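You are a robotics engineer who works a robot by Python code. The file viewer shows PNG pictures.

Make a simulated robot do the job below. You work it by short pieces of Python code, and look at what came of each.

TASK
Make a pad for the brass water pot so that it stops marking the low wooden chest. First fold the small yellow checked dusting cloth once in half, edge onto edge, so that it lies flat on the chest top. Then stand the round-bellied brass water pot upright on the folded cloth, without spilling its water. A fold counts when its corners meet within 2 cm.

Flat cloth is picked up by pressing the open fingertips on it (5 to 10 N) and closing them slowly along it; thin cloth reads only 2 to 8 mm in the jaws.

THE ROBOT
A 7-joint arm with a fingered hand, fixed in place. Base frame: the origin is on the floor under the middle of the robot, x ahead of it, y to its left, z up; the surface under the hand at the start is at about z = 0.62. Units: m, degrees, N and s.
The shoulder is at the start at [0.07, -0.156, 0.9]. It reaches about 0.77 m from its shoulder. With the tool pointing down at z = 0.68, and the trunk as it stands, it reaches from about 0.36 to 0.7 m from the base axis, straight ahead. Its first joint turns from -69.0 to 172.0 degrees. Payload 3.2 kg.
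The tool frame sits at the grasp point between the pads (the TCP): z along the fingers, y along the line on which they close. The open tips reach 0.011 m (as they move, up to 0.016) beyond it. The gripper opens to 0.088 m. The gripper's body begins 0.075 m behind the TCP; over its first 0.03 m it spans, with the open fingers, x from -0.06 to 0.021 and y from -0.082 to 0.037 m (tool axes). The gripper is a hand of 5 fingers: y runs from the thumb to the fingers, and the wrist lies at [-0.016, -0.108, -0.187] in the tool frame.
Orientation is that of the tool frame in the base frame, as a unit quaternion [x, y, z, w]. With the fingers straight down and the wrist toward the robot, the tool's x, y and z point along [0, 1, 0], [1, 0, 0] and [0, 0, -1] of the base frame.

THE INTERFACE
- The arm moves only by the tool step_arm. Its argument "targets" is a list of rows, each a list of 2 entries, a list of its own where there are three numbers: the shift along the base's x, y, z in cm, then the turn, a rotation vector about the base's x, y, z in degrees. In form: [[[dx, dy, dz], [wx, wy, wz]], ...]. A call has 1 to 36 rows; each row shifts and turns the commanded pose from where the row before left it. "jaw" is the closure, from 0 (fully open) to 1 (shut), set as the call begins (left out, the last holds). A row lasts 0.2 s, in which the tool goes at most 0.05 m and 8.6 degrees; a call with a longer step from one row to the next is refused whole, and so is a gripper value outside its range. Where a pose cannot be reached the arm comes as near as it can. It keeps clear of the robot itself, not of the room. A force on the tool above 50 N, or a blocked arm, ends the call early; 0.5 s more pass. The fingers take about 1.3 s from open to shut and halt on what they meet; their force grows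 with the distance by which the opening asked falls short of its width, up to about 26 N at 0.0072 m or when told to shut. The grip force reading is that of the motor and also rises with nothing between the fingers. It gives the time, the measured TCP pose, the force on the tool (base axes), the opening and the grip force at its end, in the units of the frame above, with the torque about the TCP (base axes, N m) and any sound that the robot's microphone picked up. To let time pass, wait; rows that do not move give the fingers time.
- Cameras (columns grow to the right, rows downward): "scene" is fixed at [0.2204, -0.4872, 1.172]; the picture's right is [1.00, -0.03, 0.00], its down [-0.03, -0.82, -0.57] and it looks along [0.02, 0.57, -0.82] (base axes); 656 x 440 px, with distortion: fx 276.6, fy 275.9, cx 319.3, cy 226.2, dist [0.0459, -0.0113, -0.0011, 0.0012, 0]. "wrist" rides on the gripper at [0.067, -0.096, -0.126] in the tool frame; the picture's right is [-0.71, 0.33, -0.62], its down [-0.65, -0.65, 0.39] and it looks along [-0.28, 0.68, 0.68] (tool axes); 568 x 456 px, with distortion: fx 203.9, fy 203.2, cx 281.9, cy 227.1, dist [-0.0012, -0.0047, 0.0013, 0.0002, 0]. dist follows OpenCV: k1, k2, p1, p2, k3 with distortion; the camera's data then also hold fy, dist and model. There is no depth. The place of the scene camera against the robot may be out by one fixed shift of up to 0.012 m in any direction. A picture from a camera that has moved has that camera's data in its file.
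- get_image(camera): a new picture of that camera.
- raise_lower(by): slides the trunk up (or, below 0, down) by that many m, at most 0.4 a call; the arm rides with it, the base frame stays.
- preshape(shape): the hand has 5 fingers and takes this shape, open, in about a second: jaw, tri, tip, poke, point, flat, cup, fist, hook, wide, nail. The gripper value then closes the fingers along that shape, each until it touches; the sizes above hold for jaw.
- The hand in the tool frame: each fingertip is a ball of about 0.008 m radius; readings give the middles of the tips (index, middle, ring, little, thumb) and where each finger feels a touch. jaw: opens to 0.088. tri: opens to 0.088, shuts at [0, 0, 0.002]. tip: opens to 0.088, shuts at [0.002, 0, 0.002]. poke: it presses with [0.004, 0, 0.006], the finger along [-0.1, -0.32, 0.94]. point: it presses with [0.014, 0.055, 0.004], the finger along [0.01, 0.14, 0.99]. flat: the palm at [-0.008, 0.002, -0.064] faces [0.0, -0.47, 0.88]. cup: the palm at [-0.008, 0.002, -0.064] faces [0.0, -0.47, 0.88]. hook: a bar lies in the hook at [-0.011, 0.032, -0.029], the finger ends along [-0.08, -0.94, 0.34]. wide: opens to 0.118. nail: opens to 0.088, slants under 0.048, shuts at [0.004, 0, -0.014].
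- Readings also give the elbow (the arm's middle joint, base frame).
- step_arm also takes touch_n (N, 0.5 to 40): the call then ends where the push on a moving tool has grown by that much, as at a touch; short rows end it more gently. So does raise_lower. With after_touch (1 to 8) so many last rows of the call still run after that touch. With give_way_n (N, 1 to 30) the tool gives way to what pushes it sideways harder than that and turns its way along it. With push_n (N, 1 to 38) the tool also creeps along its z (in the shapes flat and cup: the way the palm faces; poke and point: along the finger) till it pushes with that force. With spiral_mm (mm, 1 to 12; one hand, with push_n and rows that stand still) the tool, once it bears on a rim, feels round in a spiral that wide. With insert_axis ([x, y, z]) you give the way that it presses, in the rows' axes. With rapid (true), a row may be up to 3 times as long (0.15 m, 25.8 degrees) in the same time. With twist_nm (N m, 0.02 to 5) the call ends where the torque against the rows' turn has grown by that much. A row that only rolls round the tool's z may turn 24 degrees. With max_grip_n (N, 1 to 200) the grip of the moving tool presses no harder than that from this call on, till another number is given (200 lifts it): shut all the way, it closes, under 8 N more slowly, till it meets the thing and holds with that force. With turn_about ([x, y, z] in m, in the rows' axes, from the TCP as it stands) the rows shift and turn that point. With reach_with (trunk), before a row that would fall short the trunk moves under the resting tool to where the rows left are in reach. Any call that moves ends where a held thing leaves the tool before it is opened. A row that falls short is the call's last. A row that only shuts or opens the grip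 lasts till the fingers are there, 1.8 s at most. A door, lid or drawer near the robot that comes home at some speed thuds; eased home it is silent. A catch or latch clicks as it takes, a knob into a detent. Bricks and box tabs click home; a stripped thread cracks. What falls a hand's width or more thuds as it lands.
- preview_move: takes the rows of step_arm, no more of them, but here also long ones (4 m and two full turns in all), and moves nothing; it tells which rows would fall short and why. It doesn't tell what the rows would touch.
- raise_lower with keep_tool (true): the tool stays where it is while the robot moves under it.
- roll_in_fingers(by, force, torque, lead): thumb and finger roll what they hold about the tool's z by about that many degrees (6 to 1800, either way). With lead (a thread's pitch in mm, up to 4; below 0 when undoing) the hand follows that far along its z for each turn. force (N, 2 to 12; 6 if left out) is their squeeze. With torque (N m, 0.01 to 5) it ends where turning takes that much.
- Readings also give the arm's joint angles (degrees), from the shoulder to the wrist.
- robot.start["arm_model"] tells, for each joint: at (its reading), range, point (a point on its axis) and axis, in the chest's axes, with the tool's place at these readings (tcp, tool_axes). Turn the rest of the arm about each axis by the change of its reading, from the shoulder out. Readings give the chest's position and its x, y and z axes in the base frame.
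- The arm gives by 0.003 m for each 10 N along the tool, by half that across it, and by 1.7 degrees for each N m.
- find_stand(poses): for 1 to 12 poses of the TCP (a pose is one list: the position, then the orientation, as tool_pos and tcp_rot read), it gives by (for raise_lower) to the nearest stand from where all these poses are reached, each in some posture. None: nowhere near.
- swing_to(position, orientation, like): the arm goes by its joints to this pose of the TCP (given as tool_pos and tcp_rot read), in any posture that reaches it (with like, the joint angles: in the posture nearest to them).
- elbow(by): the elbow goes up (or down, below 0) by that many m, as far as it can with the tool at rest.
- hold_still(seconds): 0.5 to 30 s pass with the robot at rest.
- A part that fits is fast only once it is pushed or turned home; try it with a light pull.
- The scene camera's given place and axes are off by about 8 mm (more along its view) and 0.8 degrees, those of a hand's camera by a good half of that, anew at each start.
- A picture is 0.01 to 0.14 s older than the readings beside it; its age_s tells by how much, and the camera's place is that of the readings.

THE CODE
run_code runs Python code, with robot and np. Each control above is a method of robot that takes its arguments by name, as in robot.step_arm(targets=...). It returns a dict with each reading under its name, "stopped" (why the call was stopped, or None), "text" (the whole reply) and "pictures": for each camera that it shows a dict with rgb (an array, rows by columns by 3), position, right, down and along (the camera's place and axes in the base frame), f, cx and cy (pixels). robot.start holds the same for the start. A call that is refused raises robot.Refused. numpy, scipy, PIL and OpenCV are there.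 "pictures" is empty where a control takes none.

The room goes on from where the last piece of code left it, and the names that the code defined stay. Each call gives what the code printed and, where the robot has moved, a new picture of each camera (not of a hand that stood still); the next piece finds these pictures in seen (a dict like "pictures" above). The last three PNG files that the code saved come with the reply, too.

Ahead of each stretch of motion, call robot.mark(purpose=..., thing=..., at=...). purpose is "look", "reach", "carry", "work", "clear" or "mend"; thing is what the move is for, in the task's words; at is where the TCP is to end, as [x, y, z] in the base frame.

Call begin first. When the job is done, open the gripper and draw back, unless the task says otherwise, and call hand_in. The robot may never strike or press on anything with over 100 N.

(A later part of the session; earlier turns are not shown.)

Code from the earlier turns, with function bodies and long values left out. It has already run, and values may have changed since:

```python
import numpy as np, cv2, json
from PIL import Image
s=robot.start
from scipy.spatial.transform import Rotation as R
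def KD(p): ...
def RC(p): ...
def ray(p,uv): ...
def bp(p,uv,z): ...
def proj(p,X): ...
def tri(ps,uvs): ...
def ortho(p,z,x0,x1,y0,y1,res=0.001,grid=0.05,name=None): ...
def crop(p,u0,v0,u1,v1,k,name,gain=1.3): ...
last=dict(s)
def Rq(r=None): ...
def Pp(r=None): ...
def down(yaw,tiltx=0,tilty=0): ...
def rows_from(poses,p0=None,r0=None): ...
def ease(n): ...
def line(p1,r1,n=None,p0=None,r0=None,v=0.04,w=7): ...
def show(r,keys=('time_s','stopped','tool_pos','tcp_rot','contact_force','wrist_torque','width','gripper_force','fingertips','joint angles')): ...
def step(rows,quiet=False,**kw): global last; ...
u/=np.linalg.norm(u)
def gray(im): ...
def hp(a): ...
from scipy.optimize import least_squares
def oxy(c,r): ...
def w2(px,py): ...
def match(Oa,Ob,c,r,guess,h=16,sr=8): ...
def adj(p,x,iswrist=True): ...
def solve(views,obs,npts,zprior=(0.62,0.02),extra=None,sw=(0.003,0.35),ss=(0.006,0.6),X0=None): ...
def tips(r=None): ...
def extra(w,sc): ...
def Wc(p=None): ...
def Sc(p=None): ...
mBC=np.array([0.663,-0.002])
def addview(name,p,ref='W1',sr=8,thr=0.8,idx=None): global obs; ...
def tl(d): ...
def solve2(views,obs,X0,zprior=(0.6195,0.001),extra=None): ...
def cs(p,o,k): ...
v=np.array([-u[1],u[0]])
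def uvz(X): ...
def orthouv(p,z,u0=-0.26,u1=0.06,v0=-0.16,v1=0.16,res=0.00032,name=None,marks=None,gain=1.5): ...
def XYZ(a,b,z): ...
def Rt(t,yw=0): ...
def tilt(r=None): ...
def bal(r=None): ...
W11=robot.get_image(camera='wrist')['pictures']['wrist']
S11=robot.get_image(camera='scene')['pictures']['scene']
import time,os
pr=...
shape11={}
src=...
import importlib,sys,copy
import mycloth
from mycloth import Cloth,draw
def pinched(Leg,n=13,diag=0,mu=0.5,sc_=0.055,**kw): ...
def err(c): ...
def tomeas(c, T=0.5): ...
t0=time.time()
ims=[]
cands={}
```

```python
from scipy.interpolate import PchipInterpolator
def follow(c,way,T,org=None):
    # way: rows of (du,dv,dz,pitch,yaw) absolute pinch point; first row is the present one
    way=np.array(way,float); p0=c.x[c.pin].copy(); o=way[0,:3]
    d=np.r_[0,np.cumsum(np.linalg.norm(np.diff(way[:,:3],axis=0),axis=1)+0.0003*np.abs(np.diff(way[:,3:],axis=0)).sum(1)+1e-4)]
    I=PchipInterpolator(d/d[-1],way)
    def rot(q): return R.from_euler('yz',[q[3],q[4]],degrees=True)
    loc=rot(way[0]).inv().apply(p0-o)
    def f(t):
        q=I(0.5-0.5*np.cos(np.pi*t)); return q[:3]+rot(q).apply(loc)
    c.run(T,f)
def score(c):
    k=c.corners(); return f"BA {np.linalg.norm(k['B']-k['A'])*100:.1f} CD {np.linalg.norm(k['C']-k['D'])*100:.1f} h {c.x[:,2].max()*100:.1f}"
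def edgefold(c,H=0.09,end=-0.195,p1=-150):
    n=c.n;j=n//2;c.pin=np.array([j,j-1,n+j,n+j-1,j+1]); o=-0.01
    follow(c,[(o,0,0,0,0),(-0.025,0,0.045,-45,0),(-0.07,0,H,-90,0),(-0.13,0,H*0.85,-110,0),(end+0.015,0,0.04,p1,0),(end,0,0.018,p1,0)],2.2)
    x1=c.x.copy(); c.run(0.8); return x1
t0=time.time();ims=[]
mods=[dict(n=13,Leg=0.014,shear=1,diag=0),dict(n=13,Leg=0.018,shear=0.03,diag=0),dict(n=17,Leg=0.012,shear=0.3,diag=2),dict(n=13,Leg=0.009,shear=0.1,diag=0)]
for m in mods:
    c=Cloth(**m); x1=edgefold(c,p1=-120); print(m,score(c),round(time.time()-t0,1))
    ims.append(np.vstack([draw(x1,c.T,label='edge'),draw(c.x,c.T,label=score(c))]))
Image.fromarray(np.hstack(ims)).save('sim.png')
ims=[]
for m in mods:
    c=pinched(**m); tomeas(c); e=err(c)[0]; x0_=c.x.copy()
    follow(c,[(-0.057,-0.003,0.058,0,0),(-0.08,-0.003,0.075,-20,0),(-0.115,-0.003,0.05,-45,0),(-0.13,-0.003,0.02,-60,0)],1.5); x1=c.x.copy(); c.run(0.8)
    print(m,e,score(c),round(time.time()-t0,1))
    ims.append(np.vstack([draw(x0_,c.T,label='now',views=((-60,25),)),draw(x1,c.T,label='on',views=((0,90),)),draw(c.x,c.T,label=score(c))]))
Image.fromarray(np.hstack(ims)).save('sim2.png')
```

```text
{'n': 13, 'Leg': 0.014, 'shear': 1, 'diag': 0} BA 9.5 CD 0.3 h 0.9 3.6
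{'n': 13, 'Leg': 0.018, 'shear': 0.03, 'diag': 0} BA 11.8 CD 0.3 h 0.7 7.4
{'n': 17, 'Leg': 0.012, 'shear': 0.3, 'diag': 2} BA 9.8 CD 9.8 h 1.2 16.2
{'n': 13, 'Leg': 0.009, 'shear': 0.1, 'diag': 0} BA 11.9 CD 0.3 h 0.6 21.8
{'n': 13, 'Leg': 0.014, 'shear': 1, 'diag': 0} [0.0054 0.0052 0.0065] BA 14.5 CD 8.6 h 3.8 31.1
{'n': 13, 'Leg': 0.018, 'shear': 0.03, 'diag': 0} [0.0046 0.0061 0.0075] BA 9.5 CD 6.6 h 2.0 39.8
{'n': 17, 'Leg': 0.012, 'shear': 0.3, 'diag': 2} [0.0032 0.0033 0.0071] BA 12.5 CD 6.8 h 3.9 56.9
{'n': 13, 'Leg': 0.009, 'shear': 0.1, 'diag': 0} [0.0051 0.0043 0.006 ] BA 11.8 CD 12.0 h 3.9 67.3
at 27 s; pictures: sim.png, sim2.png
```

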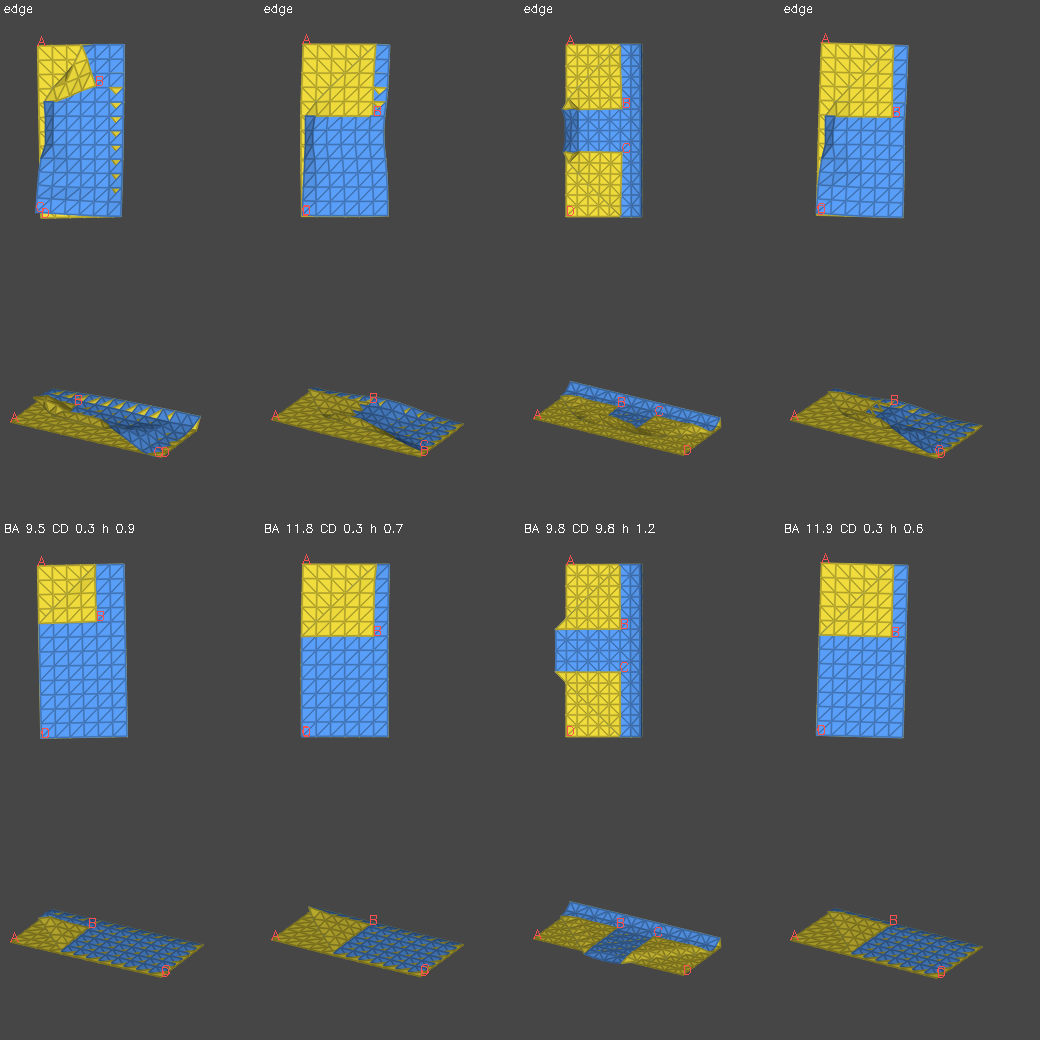

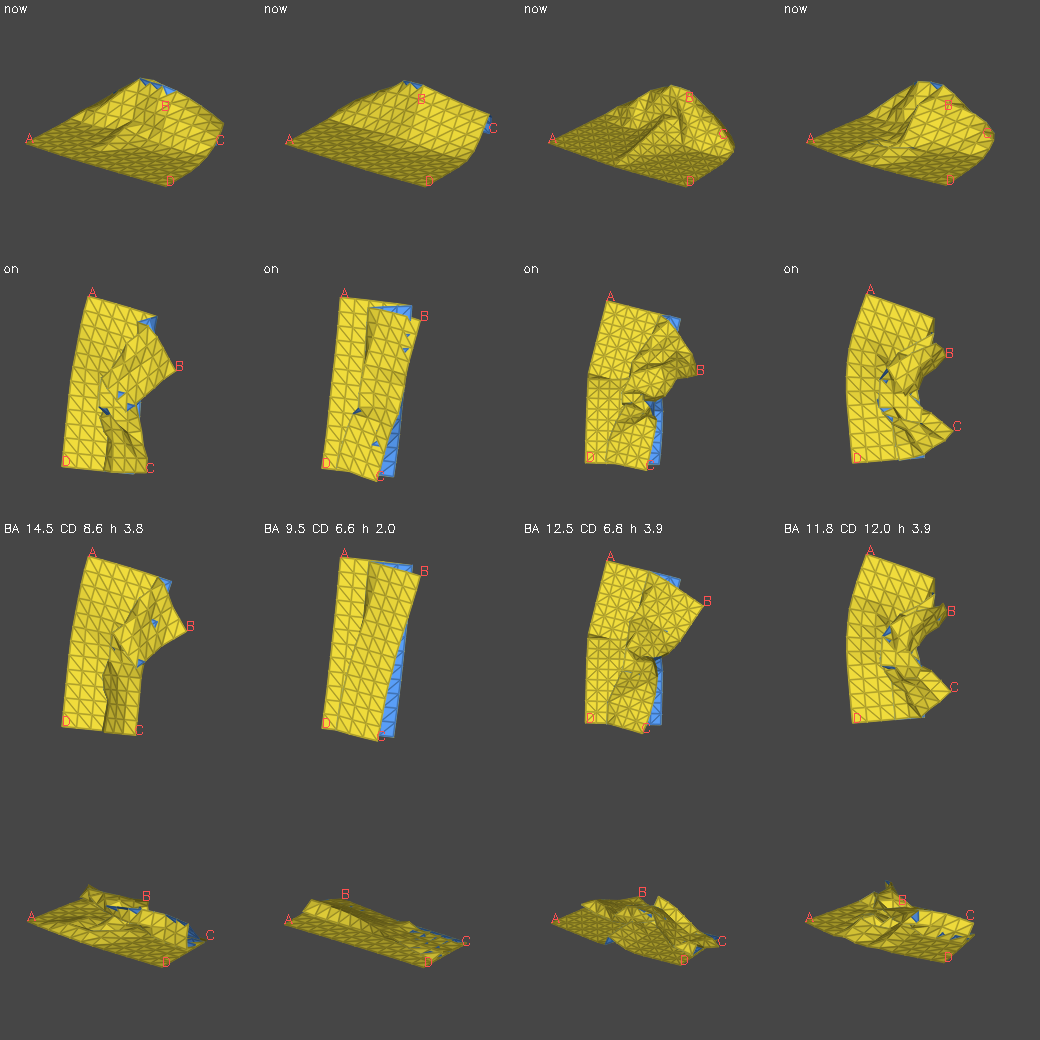

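```python
def pinched(Leg,n=13,diag=0,mu=0.5,sc_=0.055,**kw):
    c=Cloth(n=n,Leg=Leg,diag=diag,mu=mu,**kw); c.x[:,1]-=0.003
    h=c.h; i=int(round(sc_/h)); j=n//2
    ids=[(i-1)*n+j,i*n+j,(i+1)*n+j,(i-1)*n+j-1,i*n+j-1]
    c.pin=np.array(ids); p0=c.x[ids].copy(); um=p0[1,0]; off=np.array([1,0,-1,1,0.])
    def f(t):
        a=t*np.radians(75); p=p0.copy(); p[:,0]=um+t*(-0.046-um)+off*h*np.cos(a); p[:,2]=(off==0)*h*np.sin(a)+0.002*t; return p
    c.run(0.6,f); p1=c.x[ids].copy()
    c.run(0.6,lambda t:p1+(0.5-0.5*np.cos(np.pi*t))*np.array([-0.011,0,0.047+0.015-h])); p2=c.x[ids].copy(); c.run(0.1,lambda t:p2)
    return c
t0=time.time();ims=[];cands={}
for n,Leg,cc,dg,mu in ((13,0.016,5,0,.5),(13,0.016,8,1,.8),(17,0.016,6,0,.8),(17,0.016,8,2,.8),(17,0.02,8,1,.8),(21,0.016,10,0,.8),(21,0.02,10,2,.8),(9,0.016,6,0,.8),(11,0.016,6,2,.8),(11,0.016,6,1,.8)):
    c=Cloth.__new__(Cloth)
    _init=Cloth.__init__
    def init2(self,*a,**k):
        _init(self,*a,**k); self.dt=min(self.dt,5e-4,0.25/np.sqrt(9.81*k['Leg']**3/self.h**4*64))
    Cloth.__init__=init2
    c=pinched(Leg,n=n,c=cc,diag=dg,mu=mu); Cloth.__init__=_init
    e1=err(c)[0]; e0=tomeas(c); cands[(n,Leg,cc,dg,mu)]=c
    print(n,Leg,cc,dg,mu,e1,e0,err(c)[0],{k:q.round(3).tolist() for k,q in c.corners().items()},round(time.time()-t0,1)); ims.append(draw(c.x,c.T,label=f'{n} {Leg} {cc} {dg}'))
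Image.fromarray(np.vstack([np.hstack(ims[:5]),np.hstack(ims[5:])])).save('sim.png')
```

```text
13 0.016 5 0 0.5 [0.0186 0.007  0.0086] [0.002  0.0027 0.0026] [0.0042 0.0054 0.0099] {'B': [0.027, 0.033, -0.0], 'C': [0.007, -0.063, 0.0], 'A': [-0.155, 0.11, 0.0], 'D': [-0.176, -0.093, 0.0]} 2.1
13 0.016 8 1 0.8 [0.017  0.0066 0.0052] [0.0023 0.0031 0.0029] [0.0034 0.0037 0.007 ] {'B': [0.029, 0.031, 0.0], 'C': [-0.034, -0.09, 0.0], 'A': [-0.148, 0.107, 0.0], 'D': [-0.178, -0.093, 0.0]} 4.6
17 0.016 6 0 0.8 [0.0211 0.0069 0.0078] [0.0025 0.004  0.004 ] [0.0039 0.0053 0.0093] {'B': [0.027, 0.033, 0.0], 'C': [0.006, -0.065, 0.0], 'A': [-0.152, 0.11, 0.0], 'D': [-0.176, -0.093, 0.0]} 8.4
17 0.016 8 2 0.8 [0.0188 0.0067 0.0067] [0.0025 0.0038 0.0039] [0.0035 0.0044 0.0071] {'B': [0.027, 0.028, 0.0], 'C': [0.0, -0.056, 0.0], 'A': [-0.152, 0.108, 0.0], 'D': [-0.177, -0.094, 0.0]} 12.8
17 0.02 8 1 0.8 [0.0178 0.0075 0.0053] [0.0029 0.0045 0.0038] [0.0039 0.0056 0.0078] {'B': [0.029, 0.037, 0.0], 'C': [-0.009, -0.082, 0.0], 'A': [-0.152, 0.107, 0.0], 'D': [-0.181, -0.095, 0.0]} 16.0
21 0.016 10 0 0.8 [0.0189 0.0061 0.0072] [0.004  0.0047 0.0047] [0.0049 0.0058 0.0076] {'B': [0.023, 0.036, 0.0], 'C': [0.001, -0.067, 0.0], 'A': [-0.16, 0.108, 0.0], 'D': [-0.178, -0.095, 0.0]} 22.6
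21 0.02 10 2 0.8 [0.0182 0.0064 0.0047] [0.0041 0.005  0.005 ] [0.0047 0.0057 0.0073] {'B': [0.023, 0.037, 0.0], 'C': [0.004, -0.069, 0.0], 'A': [-0.159, 0.107, 0.0], 'D': [-0.18, -0.095, 0.0]} 30.3
9 0.016 6 0 0.8 [0.0162 0.0077 0.006 ] [0.0021 0.0028 0.002 ] [0.0044 0.0057 0.0085] {'B': [0.017, 0.033, -0.0], 'C': [-0.057, -0.09, -0.0], 'A': [-0.157, 0.111, 0.0], 'D': [-0.175, -0.093, 0.0]} 32.4
11 0.016 6 2 0.8 [0.0106 0.0074 0.0051] [0.002  0.0026 0.0019] [0.0037 0.0034 0.004 ] {'B': [0.03, 0.034, 0.0], 'C': [-0.016, -0.074, 0.0], 'A': [-0.148, 0.108, 0.0], 'D': [-0.173, -0.093, 0.0]} 34.5
11 0.016 6 1 0.8 [0.0106 0.0073 0.0039] [0.002  0.003  0.0019] [0.0035 0.0039 0.005 ] {'B': [0.033, 0.037, 0.0], 'C': [-0.032, -0.089, 0.0], 'A': [-0.148, 0.107, 0.0], 'D': [-0.173, -0.095, 0.0]} 36.9
at 27 s; pictures: sim.png
```

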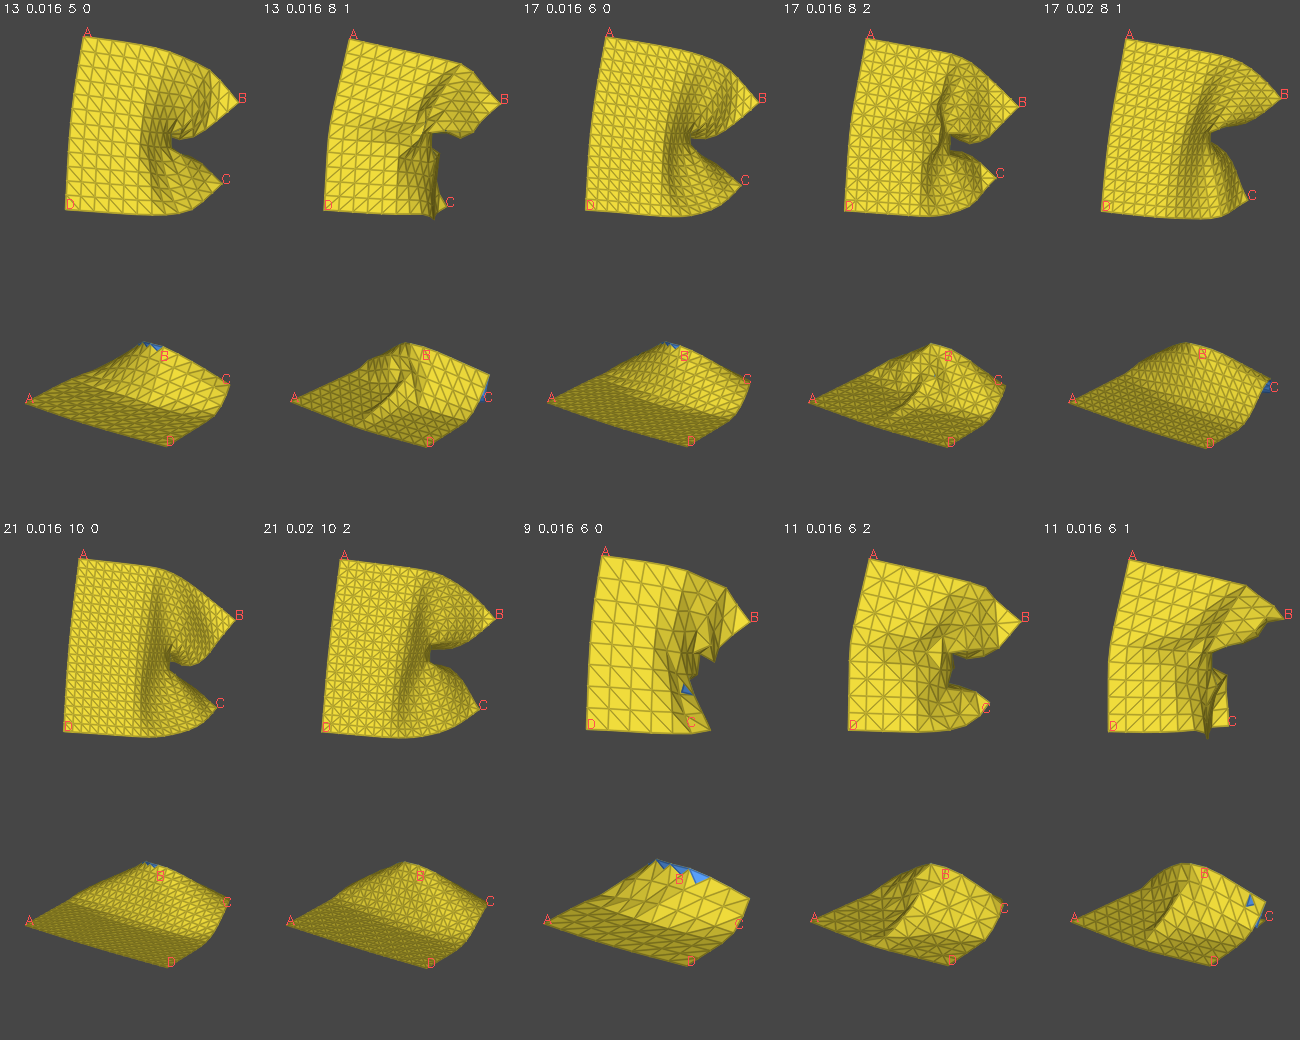

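```python
src2=open('mycloth.py').read().replace("s.dt=0.42*h/c;","s.dt=min(0.42*h/c,5e-4,0.25/np.sqrt(9.81*Leg**3/h**4*64));")
open('mycloth.py','w').write(src2); importlib.reload(mycloth); from mycloth import Cloth,draw
fam=[dict(n=11,Leg=0.016,c=6,diag=2,mu=.8),dict(n=11,Leg=0.016,c=6,diag=1,mu=.8),dict(n=13,Leg=0.016,c=8,diag=1,mu=.8),dict(n=11,Leg=0.021,c=8,diag=0,mu=.6),dict(n=11,Leg=0.012,c=10,diag=2,mu=.6)]
import multiprocessing as mp
def pmap(f,args):
    global _f
    _f=f
    out=[None]*len(args)
    ctx=mp.get_context('fork'); q=ctx.Queue()
    def work(k):
        for i in range(k,len(args),2):
            try: q.put((i,f(*args[i])))
            except Exception as e: q.put((i,repr(e)))
        q.close(); q.join_thread(); os._exit(0)
    ps=[ctx.Process(target=work,args=(k,)) for k in range(2)]
    for p in ps: p.start()
    for _ in args:
        i,o=q.get(); out[i]=o
    for p in ps: p.join()
    return out
def e1(m,way,T):
    c=Cloth(**m);n=c.n;j=n//2;c.pin=np.array([j,j-1,n+j,j+1])
    follow(c,way,T); c.run(0.6); return score(c),draw(c.x,c.T,size=200,sc=650,views=((0,90),),label=score(c))
o=-0.01
ways={
'low':([(o,0,0,0,0),(-0.012,0,0.02,-60,0),(-0.03,0,0.035,-110,0),(-0.08,0,0.035,-150,0),(-0.14,0,0.025,-160,0),(-0.19,0,0.015,-160,0)],2.0),
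'lowlag':([(o,0,0,0,0),(-0.012,0,0.02,-45,0),(-0.03,0,0.04,-70,0),(-0.08,0,0.05,-80,0),(-0.14,0,0.04,-90,0),(-0.18,0,0.02,-100,0)],2.0),
'highback':([(o,0,0,0,0),(-0.03,0,0.06,-45,0),(-0.1,0,0.12,-90,0),(-0.19,0,0.10,-130,0),(-0.225,0,0.06,-150,0),(-0.19,0,0.015,-150,0)],2.0),
'lag2':([(o,0,0,0,0),(-0.02,0,0.04,-20,0),(-0.06,0,0.08,-40,0),(-0.12,0,0.08,-60,0),(-0.17,0,0.05,-80,0),(-0.18,0,0.02,-90,0)],2.0),
'fast':([(o,0,0,0,0),(-0.025,0,0.045,-45,0),(-0.07,0,0.08,-70,0),(-0.13,0,0.075,-90,0),(-0.17,0,0.04,-100,0),(-0.185,0,0.02,-110,0)],0.7),
'fast2':([(o,0,0,0,0),(-0.025,0,0.045,-25,0),(-0.07,0,0.07,-45,0),(-0.13,0,0.065,-60,0),(-0.17,0,0.04,-70,0),(-0.185,0,0.02,-80,0)],0.45),
}
t0=time.time()
res_=pmap(e1,[(m,*ways[k]) for k in ways for m in fam])
for i,k in enumerate(ways): print(k,[q[0] for q in res_[i*5:i*5+5]])
Image.fromarray(np.vstack([np.hstack([q[1] for q in res_[i*5:i*5+5]]) for i in range(len(ways))])).save('sim.png');print(time.time()-t0)
```

```text
Traceback (most recent call last):
  File "code29", line 3, in <module>
    open('mycloth.py','w').write(src2); importlib.reload(mycloth); from mycloth import Cloth,draw
                                        ~~~~~~~~~~~~~~~~^^^^^^^^^
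ImportError: module mycloth not in sys.modules
at 27 s; pictures: none, as the robot has not moved
```

```python
ns={}; exec(open('mycloth.py').read(),ns); Cloth=ns['Cloth'];draw=ns['draw']
fam=[dict(n=11,Leg=0.016,c=6,diag=2,mu=.8),dict(n=11,Leg=0.016,c=6,diag=1,mu=.8),dict(n=13,Leg=0.016,c=8,diag=1,mu=.8),dict(n=11,Leg=0.021,c=8,diag=0,mu=.6),dict(n=11,Leg=0.012,c=10,diag=2,mu=.6)]
def pmap(f,args): return [f(*a) for a in args]
def e1(m,way,T):
    c=Cloth(**m);n=c.n;j=n//2;c.pin=np.array([j,j-1,n+j,j+1])
    follow(c,way,T); c.run(0.6); return score(c),draw(c.x,c.T,size=200,sc=650,views=((0,90),),label=score(c))
o=-0.01
ways={
'low':([(o,0,0,0,0),(-0.012,0,0.02,-60,0),(-0.03,0,0.035,-110,0),(-0.08,0,0.035,-150,0),(-0.14,0,0.025,-160,0),(-0.19,0,0.015,-160,0)],2.0),
'lowlag':([(o,0,0,0,0),(-0.012,0,0.02,-45,0),(-0.03,0,0.04,-70,0),(-0.08,0,0.05,-80,0),(-0.14,0,0.04,-90,0),(-0.18,0,0.02,-100,0)],2.0),
'highback':([(o,0,0,0,0),(-0.03,0,0.06,-45,0),(-0.1,0,0.12,-90,0),(-0.19,0,0.10,-130,0),(-0.225,0,0.06,-150,0),(-0.19,0,0.015,-150,0)],2.0),
'lag2':([(o,0,0,0,0),(-0.02,0,0.04,-20,0),(-0.06,0,0.08,-40,0),(-0.12,0,0.08,-60,0),(-0.17,0,0.05,-80,0),(-0.18,0,0.02,-90,0)],2.0),
'fast':([(o,0,0,0,0),(-0.025,0,0.045,-45,0),(-0.07,0,0.08,-70,0),(-0.13,0,0.075,-90,0),(-0.17,0,0.04,-100,0),(-0.185,0,0.02,-110,0)],0.7),
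'fast2':([(o,0,0,0,0),(-0.025,0,0.045,-25,0),(-0.07,0,0.07,-45,0),(-0.13,0,0.065,-60,0),(-0.17,0,0.04,-70,0),(-0.185,0,0.02,-80,0)],0.45),
}
def table(fn,ways,fam=fam,name='sim.png'):
    t0=time.time();rows=[]
    for k in ways:
        q=[fn(m,*ways[k]) for m in fam]; print(k,[a[0] for a in q]); rows.append(np.hstack([a[1] for a in q]))
    Image.fromarray(np.vstack(rows)).save(name);print(round(time.time()-t0))
table(e1,ways)
```

```text
low ['BA 6.5 CD 6.5 h 1.6', 'BA 0.3 CD 3.0 h 1.7', 'BA 0.3 CD 7.1 h 0.6', 'BA 0.3 CD 0.3 h 0.4', 'BA 6.5 CD 6.5 h 2.7']
lowlag ['BA 0.3 CD 0.3 h 0.3', 'BA 0.3 CD 9.1 h 1.5', 'BA 0.3 CD 0.3 h 0.3', 'BA 0.3 CD 0.3 h 0.3', 'BA 5.8 CD 5.8 h 0.7']
highback ['BA 8.5 CD 8.5 h 3.9', 'BA 1.8 CD 8.4 h 2.1', 'BA 3.3 CD 12.3 h 1.5', 'BA 8.9 CD 4.1 h 0.6', 'BA 8.1 CD 8.1 h 0.6']
lag2 ['BA 11.4 CD 11.4 h 0.6', 'BA 0.3 CD 14.2 h 0.6', 'BA 0.3 CD 14.2 h 0.6', 'BA 11.4 CD 0.3 h 0.6', 'BA 11.4 CD 11.4 h 0.6']
fast ['BA 11.4 CD 11.4 h 0.6', 'BA 0.8 CD 11.4 h 0.8', 'BA 0.3 CD 11.9 h 0.6', 'BA 0.3 CD 0.3 h 0.3', 'BA 11.4 CD 11.4 h 0.6']
fast2 ['BA 11.4 CD 11.4 h 0.6', 'BA 0.4 CD 14.4 h 2.2', 'BA 0.3 CD 11.9 h 0.6', 'BA 11.4 CD 0.3 h 1.0', 'BA 11.4 CD 11.4 h 0.6']
72
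at 27 s; pictures: sim.png
```

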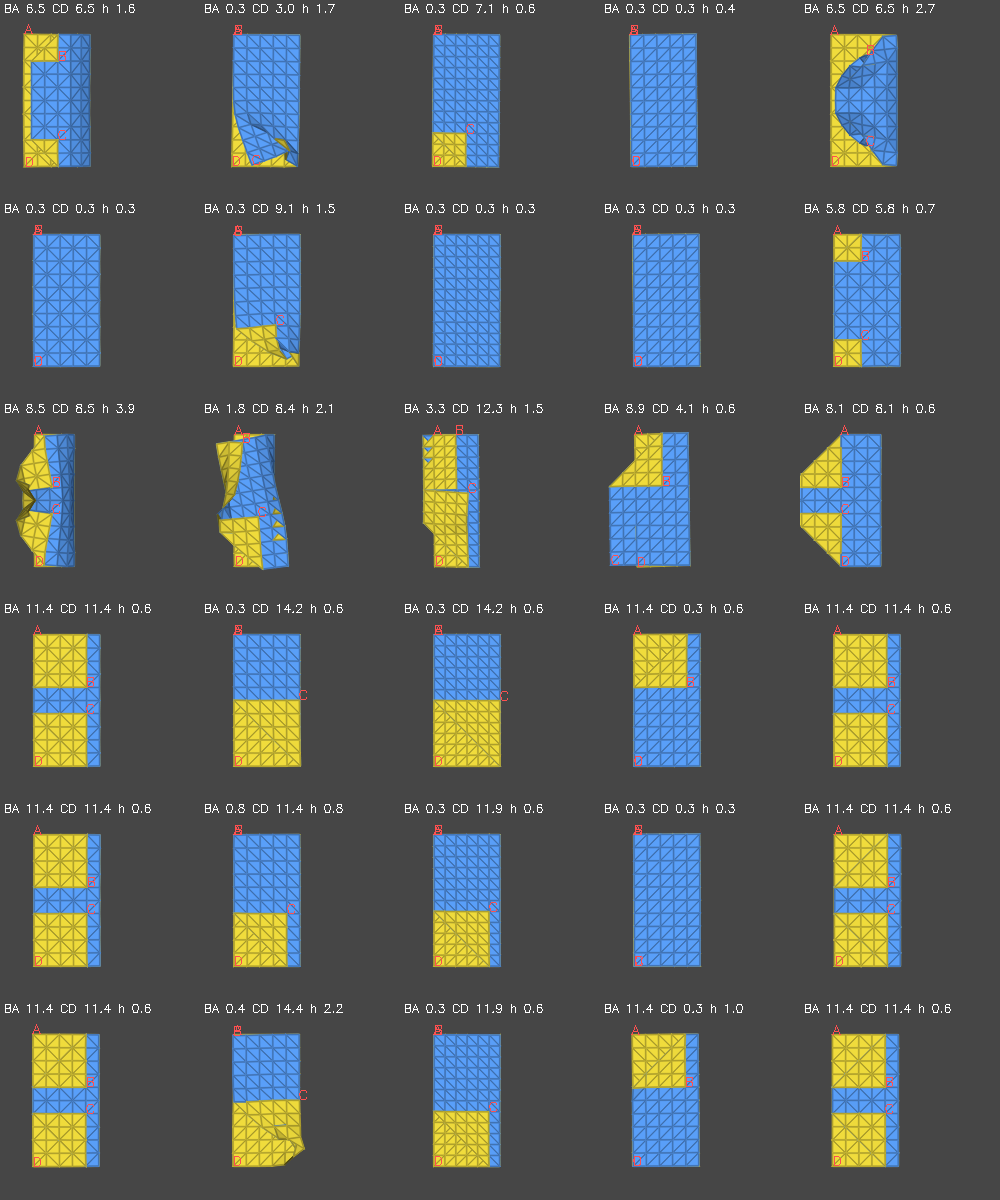

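```python
def lw(H,p,up=-0.012,Hend=0.02,pe=None):
    pe=pe or p
    return [(o,0,0,0,0),(up,0,H*0.45,p*0.5,0),(-0.03,0,H*0.85,p*0.85,0),(-0.08,0,H,p,0),(-0.14,0,(H+Hend)/2+0.003,(p+pe)/2,0),(-0.182,0,Hend,pe,0)]
ways={'H3 p90':(lw(0.03,-90),2.0),'H3 p60':(lw(0.03,-60),2.0),'H4 p90':(lw(0.04,-90),2.0),'H4 p60':(lw(0.04,-60),2.0),'H5 p110':(lw(0.05,-110),2.0),'H2.2 p90':(lw(0.022,-90,Hend=0.017),2.0)}
table(e1,ways)
def e3(m,way,T,row=1):
    c=Cloth(**m);n=c.n;j=n//2;h=c.h;i=row
    ids=[(i-1)*n+j,i*n+j,(i+1)*n+j,(i-1)*n+j-1,i*n+j-1]
    c.pin=np.array(ids); p0=c.x[ids].copy(); um=p0[1,0]; off=np.array([1,0,-1,1,0.])
    def f(t):
        a=t*np.radians(72); p=p0.copy(); p[:,0]=um+off*h*np.cos(a); p[:,2]=(off==0)*h*np.sin(a); return p
    c.run(0.5,f)
    uA=c.x[-n//2,0]; w_=np.array(way,float); w_[:,0]=um+w_[:,0]*(uA+row*h-um)
    follow(c,w_,T); c.run(0.6); return score(c),draw(c.x,c.T,size=200,sc=650,views=((0,70),),label=score(c))
def pw(H,p,Hend=0.02,e=1.0): return [(0,0,0.012,0,0),(0.03,0,0.012+(H-0.012)*.5,p*.3,0),(0.15,0,H*.9,p*.6,0),(0.45,0,H,p*.9,0),(0.8,0,(H+Hend)/2+.003,p,0),(e,0,Hend,p,0)]
ways={'H3 0':(pw(.03,0),1.8),'H4.5 0':(pw(.045,0),1.8),'H4.5 -45':(pw(.045,-45),1.8),'H7 -45':(pw(.07,-45),1.8),'H4.5 -80':(pw(.045,-80),1.8)}
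table(e3,ways,name='sim2.png')
```

```text
H3 p90 ['BA 0.3 CD 0.3 h 0.3', 'BA 0.4 CD 5.7 h 1.7', 'BA 0.3 CD 2.1 h 1.9', 'BA 0.3 CD 0.3 h 0.3', 'BA 9.1 CD 9.1 h 0.6']
H3 p60 ['BA 4.1 CD 4.1 h 0.6', 'BA 0.3 CD 0.3 h 1.0', 'BA 0.3 CD 0.3 h 0.3', 'BA 0.3 CD 0.3 h 0.3', 'BA 4.0 CD 4.0 h 1.9']
H4 p90 ['BA 2.7 CD 2.7 h 2.0', 'BA 0.4 CD 10.4 h 1.8', 'BA 0.3 CD 0.3 h 0.3', 'BA 0.3 CD 0.3 h 0.3', 'BA 5.9 CD 5.9 h 0.9']
H4 p60 ['BA 2.1 CD 2.1 h 2.4', 'BA 3.9 CD 10.2 h 2.0', 'BA 0.4 CD 4.7 h 3.0', 'BA 0.3 CD 0.3 h 0.3', 'BA 4.1 CD 4.1 h 0.6']
H5 p110 ['BA 0.3 CD 0.3 h 0.3', 'BA 0.3 CD 8.6 h 0.7', 'BA 0.3 CD 9.5 h 0.6', 'BA 0.3 CD 0.3 h 0.7', 'BA 7.0 CD 7.0 h 2.5']
H2.2 p90 ['BA 0.3 CD 0.3 h 0.3', 'BA 0.3 CD 5.7 h 2.3', 'BA 0.3 CD 0.3 h 0.3', 'BA 0.3 CD 0.3 h 0.3', 'BA 16.7 CD 16.7 h 0.6']
60
H3 0 ['BA 1.6 CD 1.9 h 1.8', 'BA 7.4 CD 11.1 h 2.4', 'BA 5.1 CD 4.9 h 1.9', 'BA 1.0 CD 1.1 h 1.8', 'BA 8.1 CD 4.2 h 2.3']
H4.5 0 ['BA 4.6 CD 4.5 h 2.2', 'BA 6.3 CD 10.2 h 2.1', 'BA 4.1 CD 5.2 h 1.8', 'BA 2.6 CD 1.4 h 2.2', 'BA 6.8 CD 5.5 h 2.2']
H4.5 -45 ['BA 11.4 CD 3.9 h 0.9', 'BA 4.0 CD 6.2 h 1.6', 'BA 2.1 CD 2.2 h 1.7', 'BA 6.3 CD 4.0 h 1.7', 'BA 4.1 CD 4.1 h 0.6']
H7 -45 ['BA 11.3 CD 9.9 h 3.0', 'BA 1.5 CD 10.0 h 1.9', 'BA 1.6 CD 10.7 h 1.6', 'BA 8.8 CD 2.3 h 2.8', 'BA 10.0 CD 10.0 h 1.9']
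H4.5 -80 ['BA 4.0 CD 4.0 h 0.6', 'BA 4.1 CD 9.6 h 1.9', 'BA 3.4 CD 3.4 h 0.6', 'BA 4.1 CD 4.1 h 0.6', 'BA 4.1 CD 4.1 h 0.6']
52
at 27 s; pictures: sim.png, sim2.png
```

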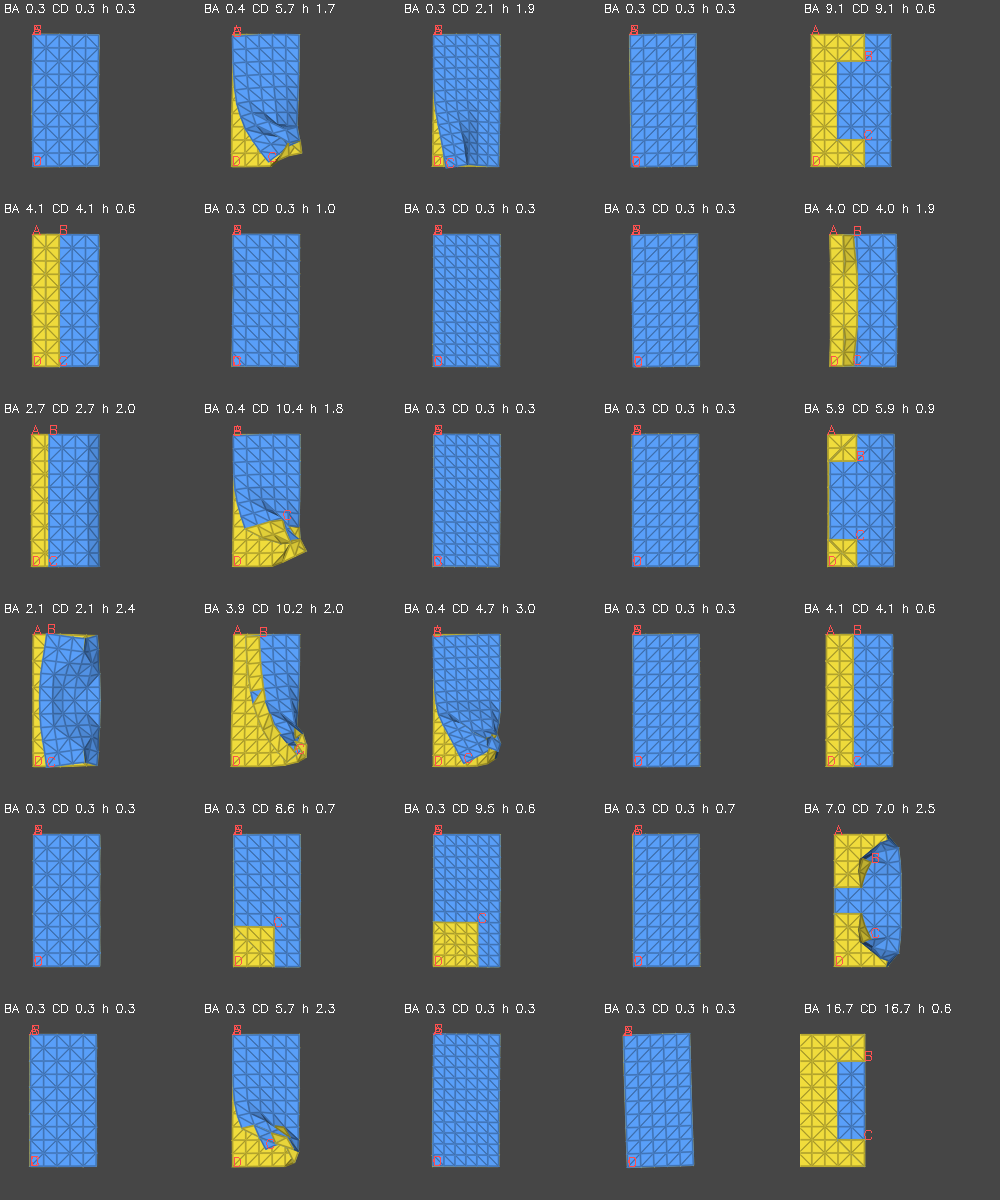

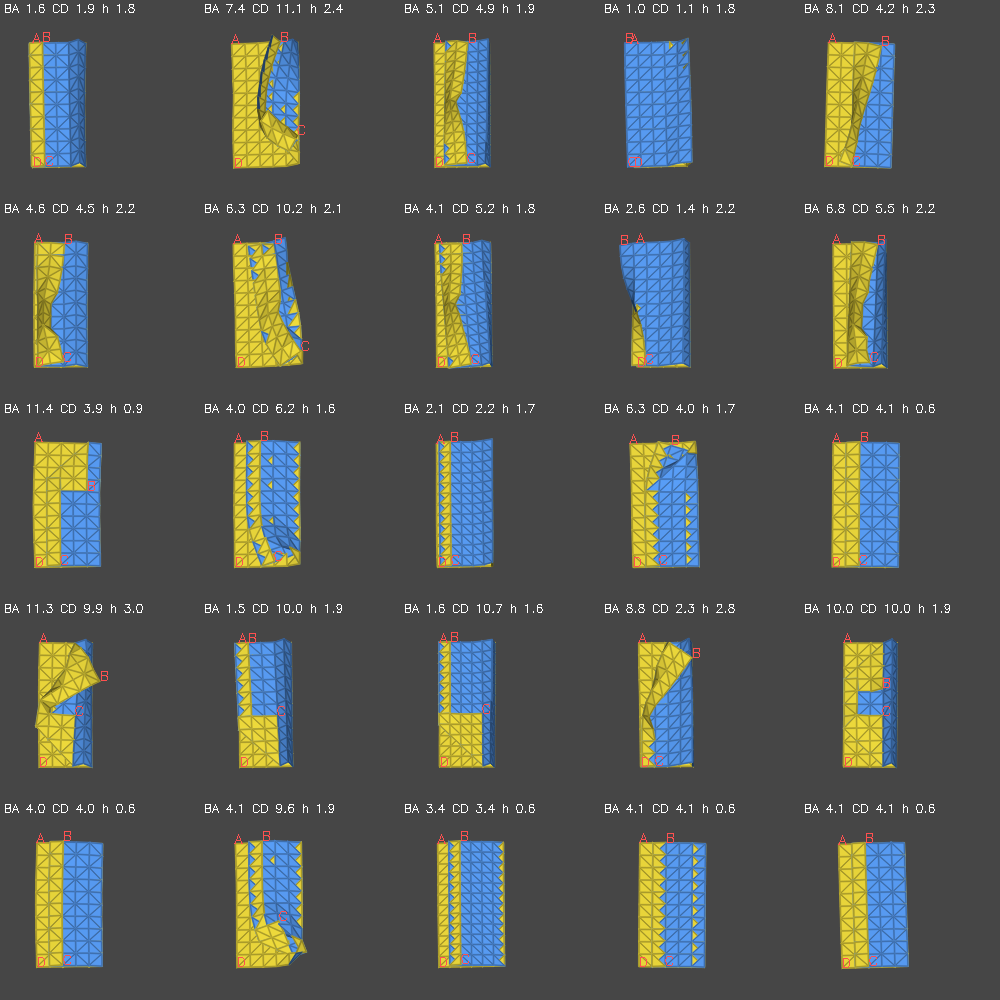

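```python
def e4(m,way,T,drow=0,ret=False):
    c=Cloth(**m);n=c.n;j=n//2;h=c.h;i=n//2+drow
    ids=[(i-1)*n+j,i*n+j,(i+1)*n+j,(i-1)*n+j-1,i*n+j-1]
    c.pin=np.array(ids); p0=c.x[ids].copy(); um=p0[1,0]; off=np.array([1,0,-1,1,0.])
    def f(t):
        a=t*np.radians(75); p=p0.copy(); p[:,0]=um+off*h*np.cos(a); p[:,2]=(off==0)*h*np.sin(a); return p
    c.run(0.5,f)
    w_=np.array(way,float); w_[:,0]+=um
    follow(c,w_,T); x1=c.x.copy(); c.run(0.6)
    return score(c),np.vstack([draw(c.x,c.T,size=200,sc=600,cen=(-0.22,0,0),views=((0,70),),label=score(c))])
def cw(H,p,Hend=0.02,e=-0.21): return [(0,0,0.012,0,0),(-0.005,0,0.012+(H-0.012)*.5,p*.3,0),(-0.025,0,H*.9,p*.6,0),(-0.07,0,H,p*.9,0),(e*.8,0,(H+Hend)/2+.003,p,0),(e,0,Hend,p,0)]
ways={'H2.5 0':(cw(.025,0),2.),'H2.5 -50':(cw(.025,-50),2.),'H4 0':(cw(.04,0),2.),'H4 -50':(cw(.04,-50),2.),'H6 -50':(cw(.06,-50),2.),'H11 -50':([(0,0,.012,0,0),(0,0,.115,0,0),(-0.02,0,.10,-20,0),(-0.11,0,.02,-50,0),(-0.13,0,.02,-50,0)],2.4)}
table(e4,ways)
```

```text
H2.5 0 ['BA 12.0 CD 12.0 h 0.6', 'BA 8.0 CD 12.3 h 2.8', 'BA 10.1 CD 10.4 h 3.1', 'BA 12.1 CD 12.1 h 0.6', 'BA 12.6 CD 13.2 h 2.3']
H2.5 -50 ['BA 7.8 CD 7.7 h 1.1', 'BA 7.7 CD 7.8 h 2.2', 'BA 9.8 CD 9.9 h 0.6', 'BA 12.1 CD 12.0 h 0.6', 'BA 12.0 CD 12.1 h 0.8']
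H4 0 ['BA 7.9 CD 7.9 h 2.4', 'BA 7.7 CD 7.8 h 2.8', 'BA 6.3 CD 6.6 h 2.4', 'BA 7.9 CD 7.9 h 0.7', 'BA 9.0 CD 8.4 h 2.3']
H4 -50 ['BA 7.7 CD 7.8 h 0.9', 'BA 7.7 CD 7.8 h 0.8', 'BA 6.5 CD 6.5 h 0.7', 'BA 7.9 CD 7.9 h 0.7', 'BA 7.9 CD 7.9 h 0.8']
H6 -50 ['BA 4.1 CD 4.0 h 2.3', 'BA 3.8 CD 3.9 h 0.6', 'BA 3.2 CD 3.2 h 0.6', 'BA 3.9 CD 4.0 h 0.6', 'BA 8.0 CD 7.8 h 3.4']
H11 -50 ['BA 3.9 CD 1.5 h 4.1', 'BA 3.8 CD 3.1 h 2.8', 'BA 2.2 CD 2.3 h 2.6', 'BA 0.3 CD 0.9 h 0.9', 'BA 6.7 CD 3.3 h 3.5']
123
at 27 s; pictures: sim.png
```

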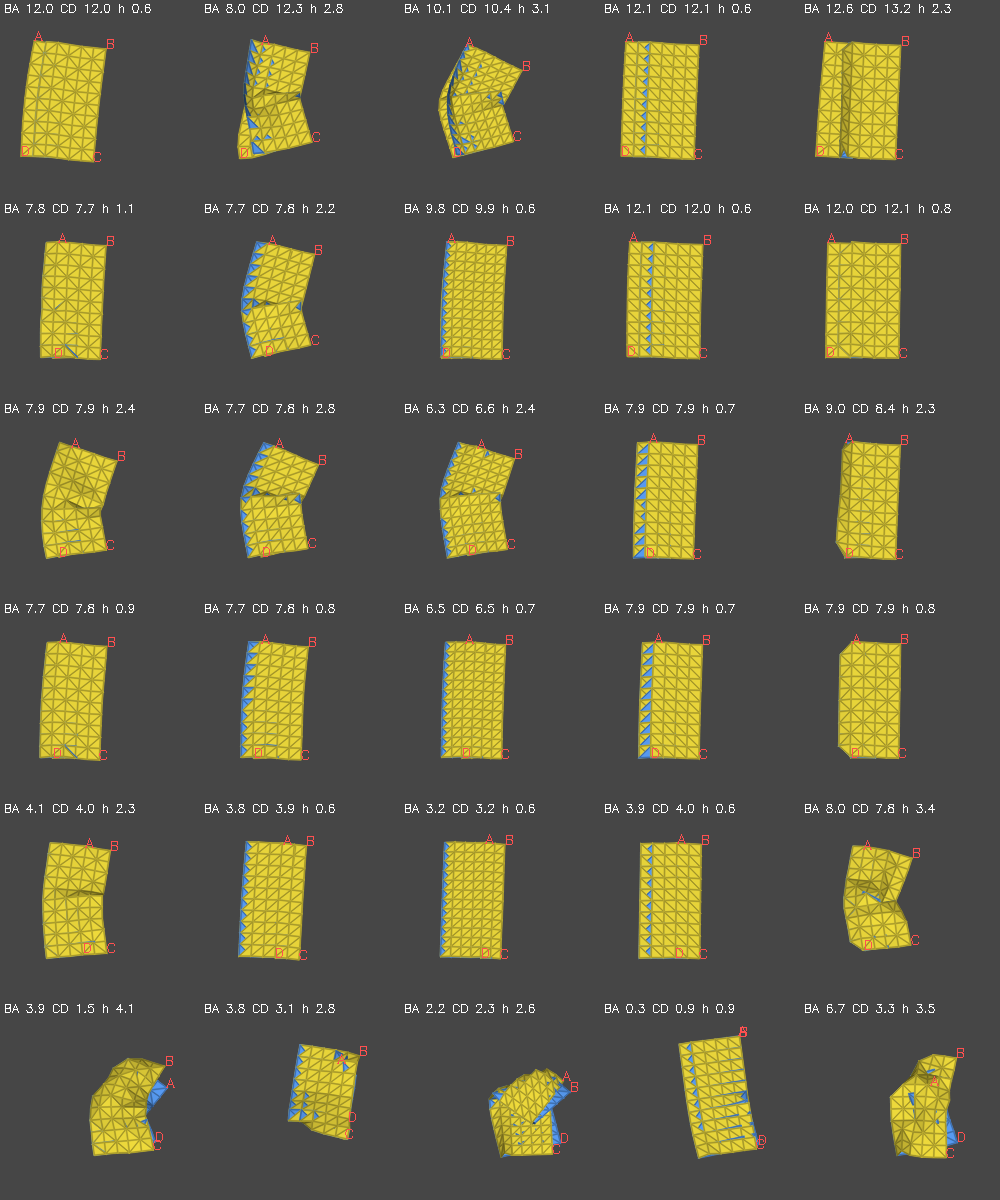

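```python
cur={}
for i,m in enumerate(fam):
    c=pinched(**m); tomeas(c); cur[i]=c; print(i,err(c)[0],{k:q.round(3).tolist() for k,q in c.corners().items()})
def putdown(m,way,T):
    c=copy.deepcopy(cur[fam.index(m)]); n=c.n;h=c.h
    follow(c,way,T); x1=c.x.copy()
    ids=c.pin; i=ids[1]//n; j=n//2
    p0=c.x[ids].copy(); cen=p0[1].copy(); cen[2]=0; Ry=R.from_euler('z',way[-1][4],degrees=True)
    p1=cen+Ry.apply(np.array([[h,0,0],[0,0,0],[-h,0,0],[h,-h,0],[0,-h,0]]))
    c.run(0.6,lambda t:p0+(p1-p0)*t); c.run(0.5)
    k=c.corners(); d=lambda a,b:np.linalg.norm(k[a]-k[b])*100
    lab=f"{d('A','C'):.0f} {d('B','D'):.0f} h{c.x[:,2].max()*100:.1f}"
    return lab,draw(c.x,c.T,size=200,sc=600,cen=(-0.12,0.02,0),views=((0,70),),label=lab)
s0=(-0.057,-0.003,0.058,0,0)
ways={'down':([s0,(-0.05,-0.003,0.012,0,0)],1.0),
'fwd':([s0,(-0.075,-0.003,0.035,0,0),(-0.10,0.0,0.012,0,0)],1.2),
'down,side':([s0,(-0.062,-0.003,0.014,0,0),(-0.105,0.05,0.012,0,8)],1.8),
'diag':([s0,(-0.08,0.015,0.025,0,3),(-0.105,0.05,0.012,0,8)],1.5),
'fwd,back':([s0,(-0.095,0,0.04,0,0),(-0.12,0.02,0.014,0,4),(-0.10,0.05,0.012,0,8)],2.0)}
table(putdown,ways)
```

```text
0 [0.0037 0.0034 0.004 ] {'B': [0.03, 0.034, 0.0], 'C': [-0.016, -0.074, 0.0], 'A': [-0.148, 0.108, 0.0], 'D': [-0.173, -0.093, 0.0]}
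1 [0.0035 0.0039 0.005 ] {'B': [0.033, 0.037, 0.0], 'C': [-0.032, -0.089, 0.0], 'A': [-0.148, 0.107, 0.0], 'D': [-0.173, -0.095, 0.0]}
2 [0.0034 0.0037 0.007 ] {'B': [0.029, 0.031, 0.0], 'C': [-0.034, -0.09, 0.0], 'A': [-0.148, 0.107, 0.0], 'D': [-0.178, -0.093, 0.0]}
3 [0.0044 0.0061 0.0051] {'B': [0.027, 0.037, 0.0], 'C': [-0.026, -0.096, 0.0], 'A': [-0.153, 0.111, 0.0], 'D': [-0.176, -0.092, 0.0]}
4 [0.0041 0.0033 0.0044] {'B': [0.028, 0.031, -0.0], 'C': [-0.045, -0.069, 0.0], 'A': [-0.15, 0.107, 0.0], 'D': [-0.173, -0.094, 0.0]}
down ['23 24 h2.7', '23 26 h2.9', '21 26 h2.9', '26 28 h1.7', '20 20 h3.6']
fwd ['24 24 h2.4', '23 24 h2.4', '22 23 h2.1', '24 25 h2.3', '18 22 h3.2']
down,side ['19 17 h2.8', '19 21 h2.9', '22 22 h2.9', '25 24 h2.1', '18 22 h3.3']
diag ['19 18 h2.8', '19 22 h3.4', '18 18 h3.0', '26 26 h1.1', '22 24 h2.8']
fwd,back ['18 17 h3.1', '19 21 h2.2', '18 20 h2.9', '23 24 h1.0', '21 20 h2.3']
70
at 27 s; pictures: sim.png
```

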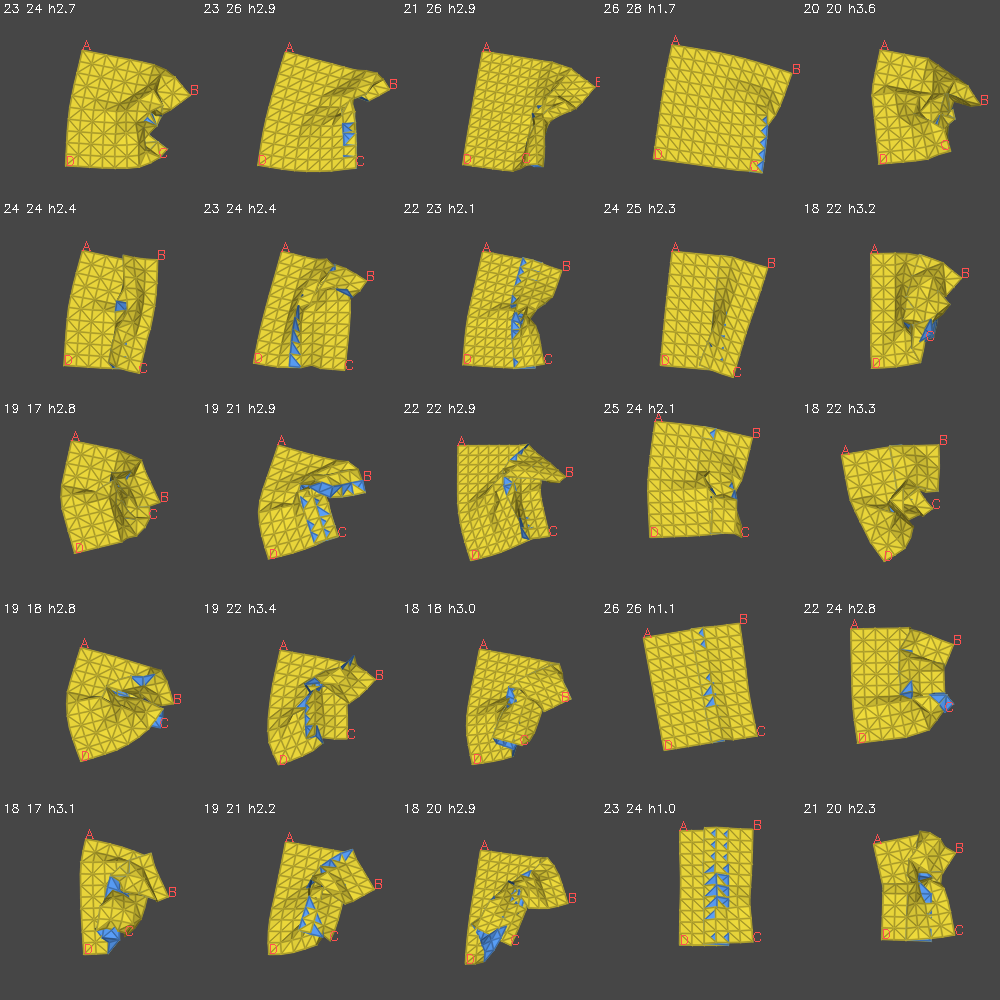

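```python
am=s['arm_model']
def fk(q,chest=0.9):
    pts=np.array(am['point'],float);axs=np.array(am['axis'],float);T=np.eye(4);outs=[]
    for i in range(7):
        Rm=R.from_rotvec(axs[i]/np.linalg.norm(axs[i])*np.radians(q[i]-am['at'][i])).as_matrix()
        M=np.eye(4);M[:3,:3]=Rm;M[:3,3]=pts[i]-Rm@pts[i]; outs.append(T[:3,:3]@pts[i]+T[:3,3]+[0,0,chest]); T=T@M
    p=T[:3,:3]@np.array(am['tcp'])+T[:3,3]+[0,0,chest]
    return p,R.from_matrix(T[:3,:3]@np.array(am['tool_axes']).T),np.array(outs)
p_,r_,o_=fk(last['joint angles']); print(p_,r_.as_quat(),last['tool_pos'],o_.round(3))
rng_=np.array(am['range'])
def ik(p,r,q0,chest=0.9,wq=2e-4):
    q0=np.clip(q0,rng_[:,0]+1,rng_[:,1]-1)
    def f(q):
        a,b,_=fk(q,chest); return np.r_[(a-p)*10,(b*r.inv()).as_rotvec(),wq*(q-q0)]
    so=least_squares(f,q0,bounds=(rng_[:,0],rng_[:,1])); return so.x,np.linalg.norm(so.fun[:6])
# front edge of the chest
Sx=Sc(S11)
orthouv(Sx,0.619,u0=-0.72,u1=0.12,v0=-0.45,v1=0.2,res=0.0007,name='o1.png')
e2=np.array([1,1])/2**.5; n2=np.array([1,-1])/2**.5; O2=mBC-0.16*u+0.11*v
def AB(a,b,z): return np.r_[O2+a*e2+b*n2,z]
def Re(t,yw=0): return R.from_euler('z',yw,degrees=True)*down(-45,-t)
print(Re(30).apply([0,0,1]),Re(30).apply([0,1,0]))
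for a in (-0.02,-0.06):
  for t in (30,45):
    poses=[(AB(a,-0.03,0.66),Re(t)),(AB(a,-0.01,0.625),Re(t)),(AB(a,0.06,0.65),Re(20)),(AB(a,0.16,0.64),Re(-15))]
    print(a,t,robot.find_stand(poses=[list(map(float,np.r_[p,r.as_quat()])) for p,r in poses])['text'])
    print(robot.preview_move(targets=rows_from([(AB(a,0.08,0.72),Rq())]+poses))['text'])
```

```text
[ 0.61898705 -0.03794481  0.68102728] [ 0.44535383  0.89534054 -0.00372962  0.00337355] [0.6203, -0.039, 0.6797] [[ 0.07  -0.089  0.9  ]
 [ 0.07  -0.155  0.9  ]
 [ 0.129 -0.145  0.945]
 [ 0.283 -0.124  1.027]
 [ 0.378 -0.119  0.991]
 [ 0.542 -0.114  0.868]
 [ 0.569 -0.095  0.824]]
[ 0.35355339 -0.35355339 -0.8660254 ] [ 0.61237244 -0.61237244  0.5       ]
-0.02 30 by: 0.1
every row is in reach
fingertips at the last pose, as now bent (base frame): [[0.581, -0.139, 0.635], [0.563, -0.146, 0.634], [0.55, -0.157, 0.639], [0.543, -0.174, 0.65], [0.567, -0.133, 0.64]]
-0.02 45 by: 0.0
every row is in reach
fingertips at the last pose, as now bent (base frame): [[0.581, -0.139, 0.635], [0.563, -0.146, 0.634], [0.55, -0.157, 0.639], [0.543, -0.174, 0.65], [0.567, -0.133, 0.64]]
-0.06 30 by: 0.0
every row is in reach
fingertips at the last pose, as now bent (base frame): [[0.553, -0.167, 0.635], [0.535, -0.174, 0.634], [0.522, -0.186, 0.639], [0.515, -0.203, 0.65], [0.538, -0.161, 0.64]]
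-0.06 45 by: 0.0
every row is in reach
fingertips at the last pose, as now bent (base frame): [[0.553, -0.167, 0.635], [0.535, -0.174, 0.634], [0.522, -0.186, 0.639], [0.515, -0.203, 0.65], [0.538, -0.161, 0.64]]
at 27 s; pictures: scene, wrist, o1.png
```

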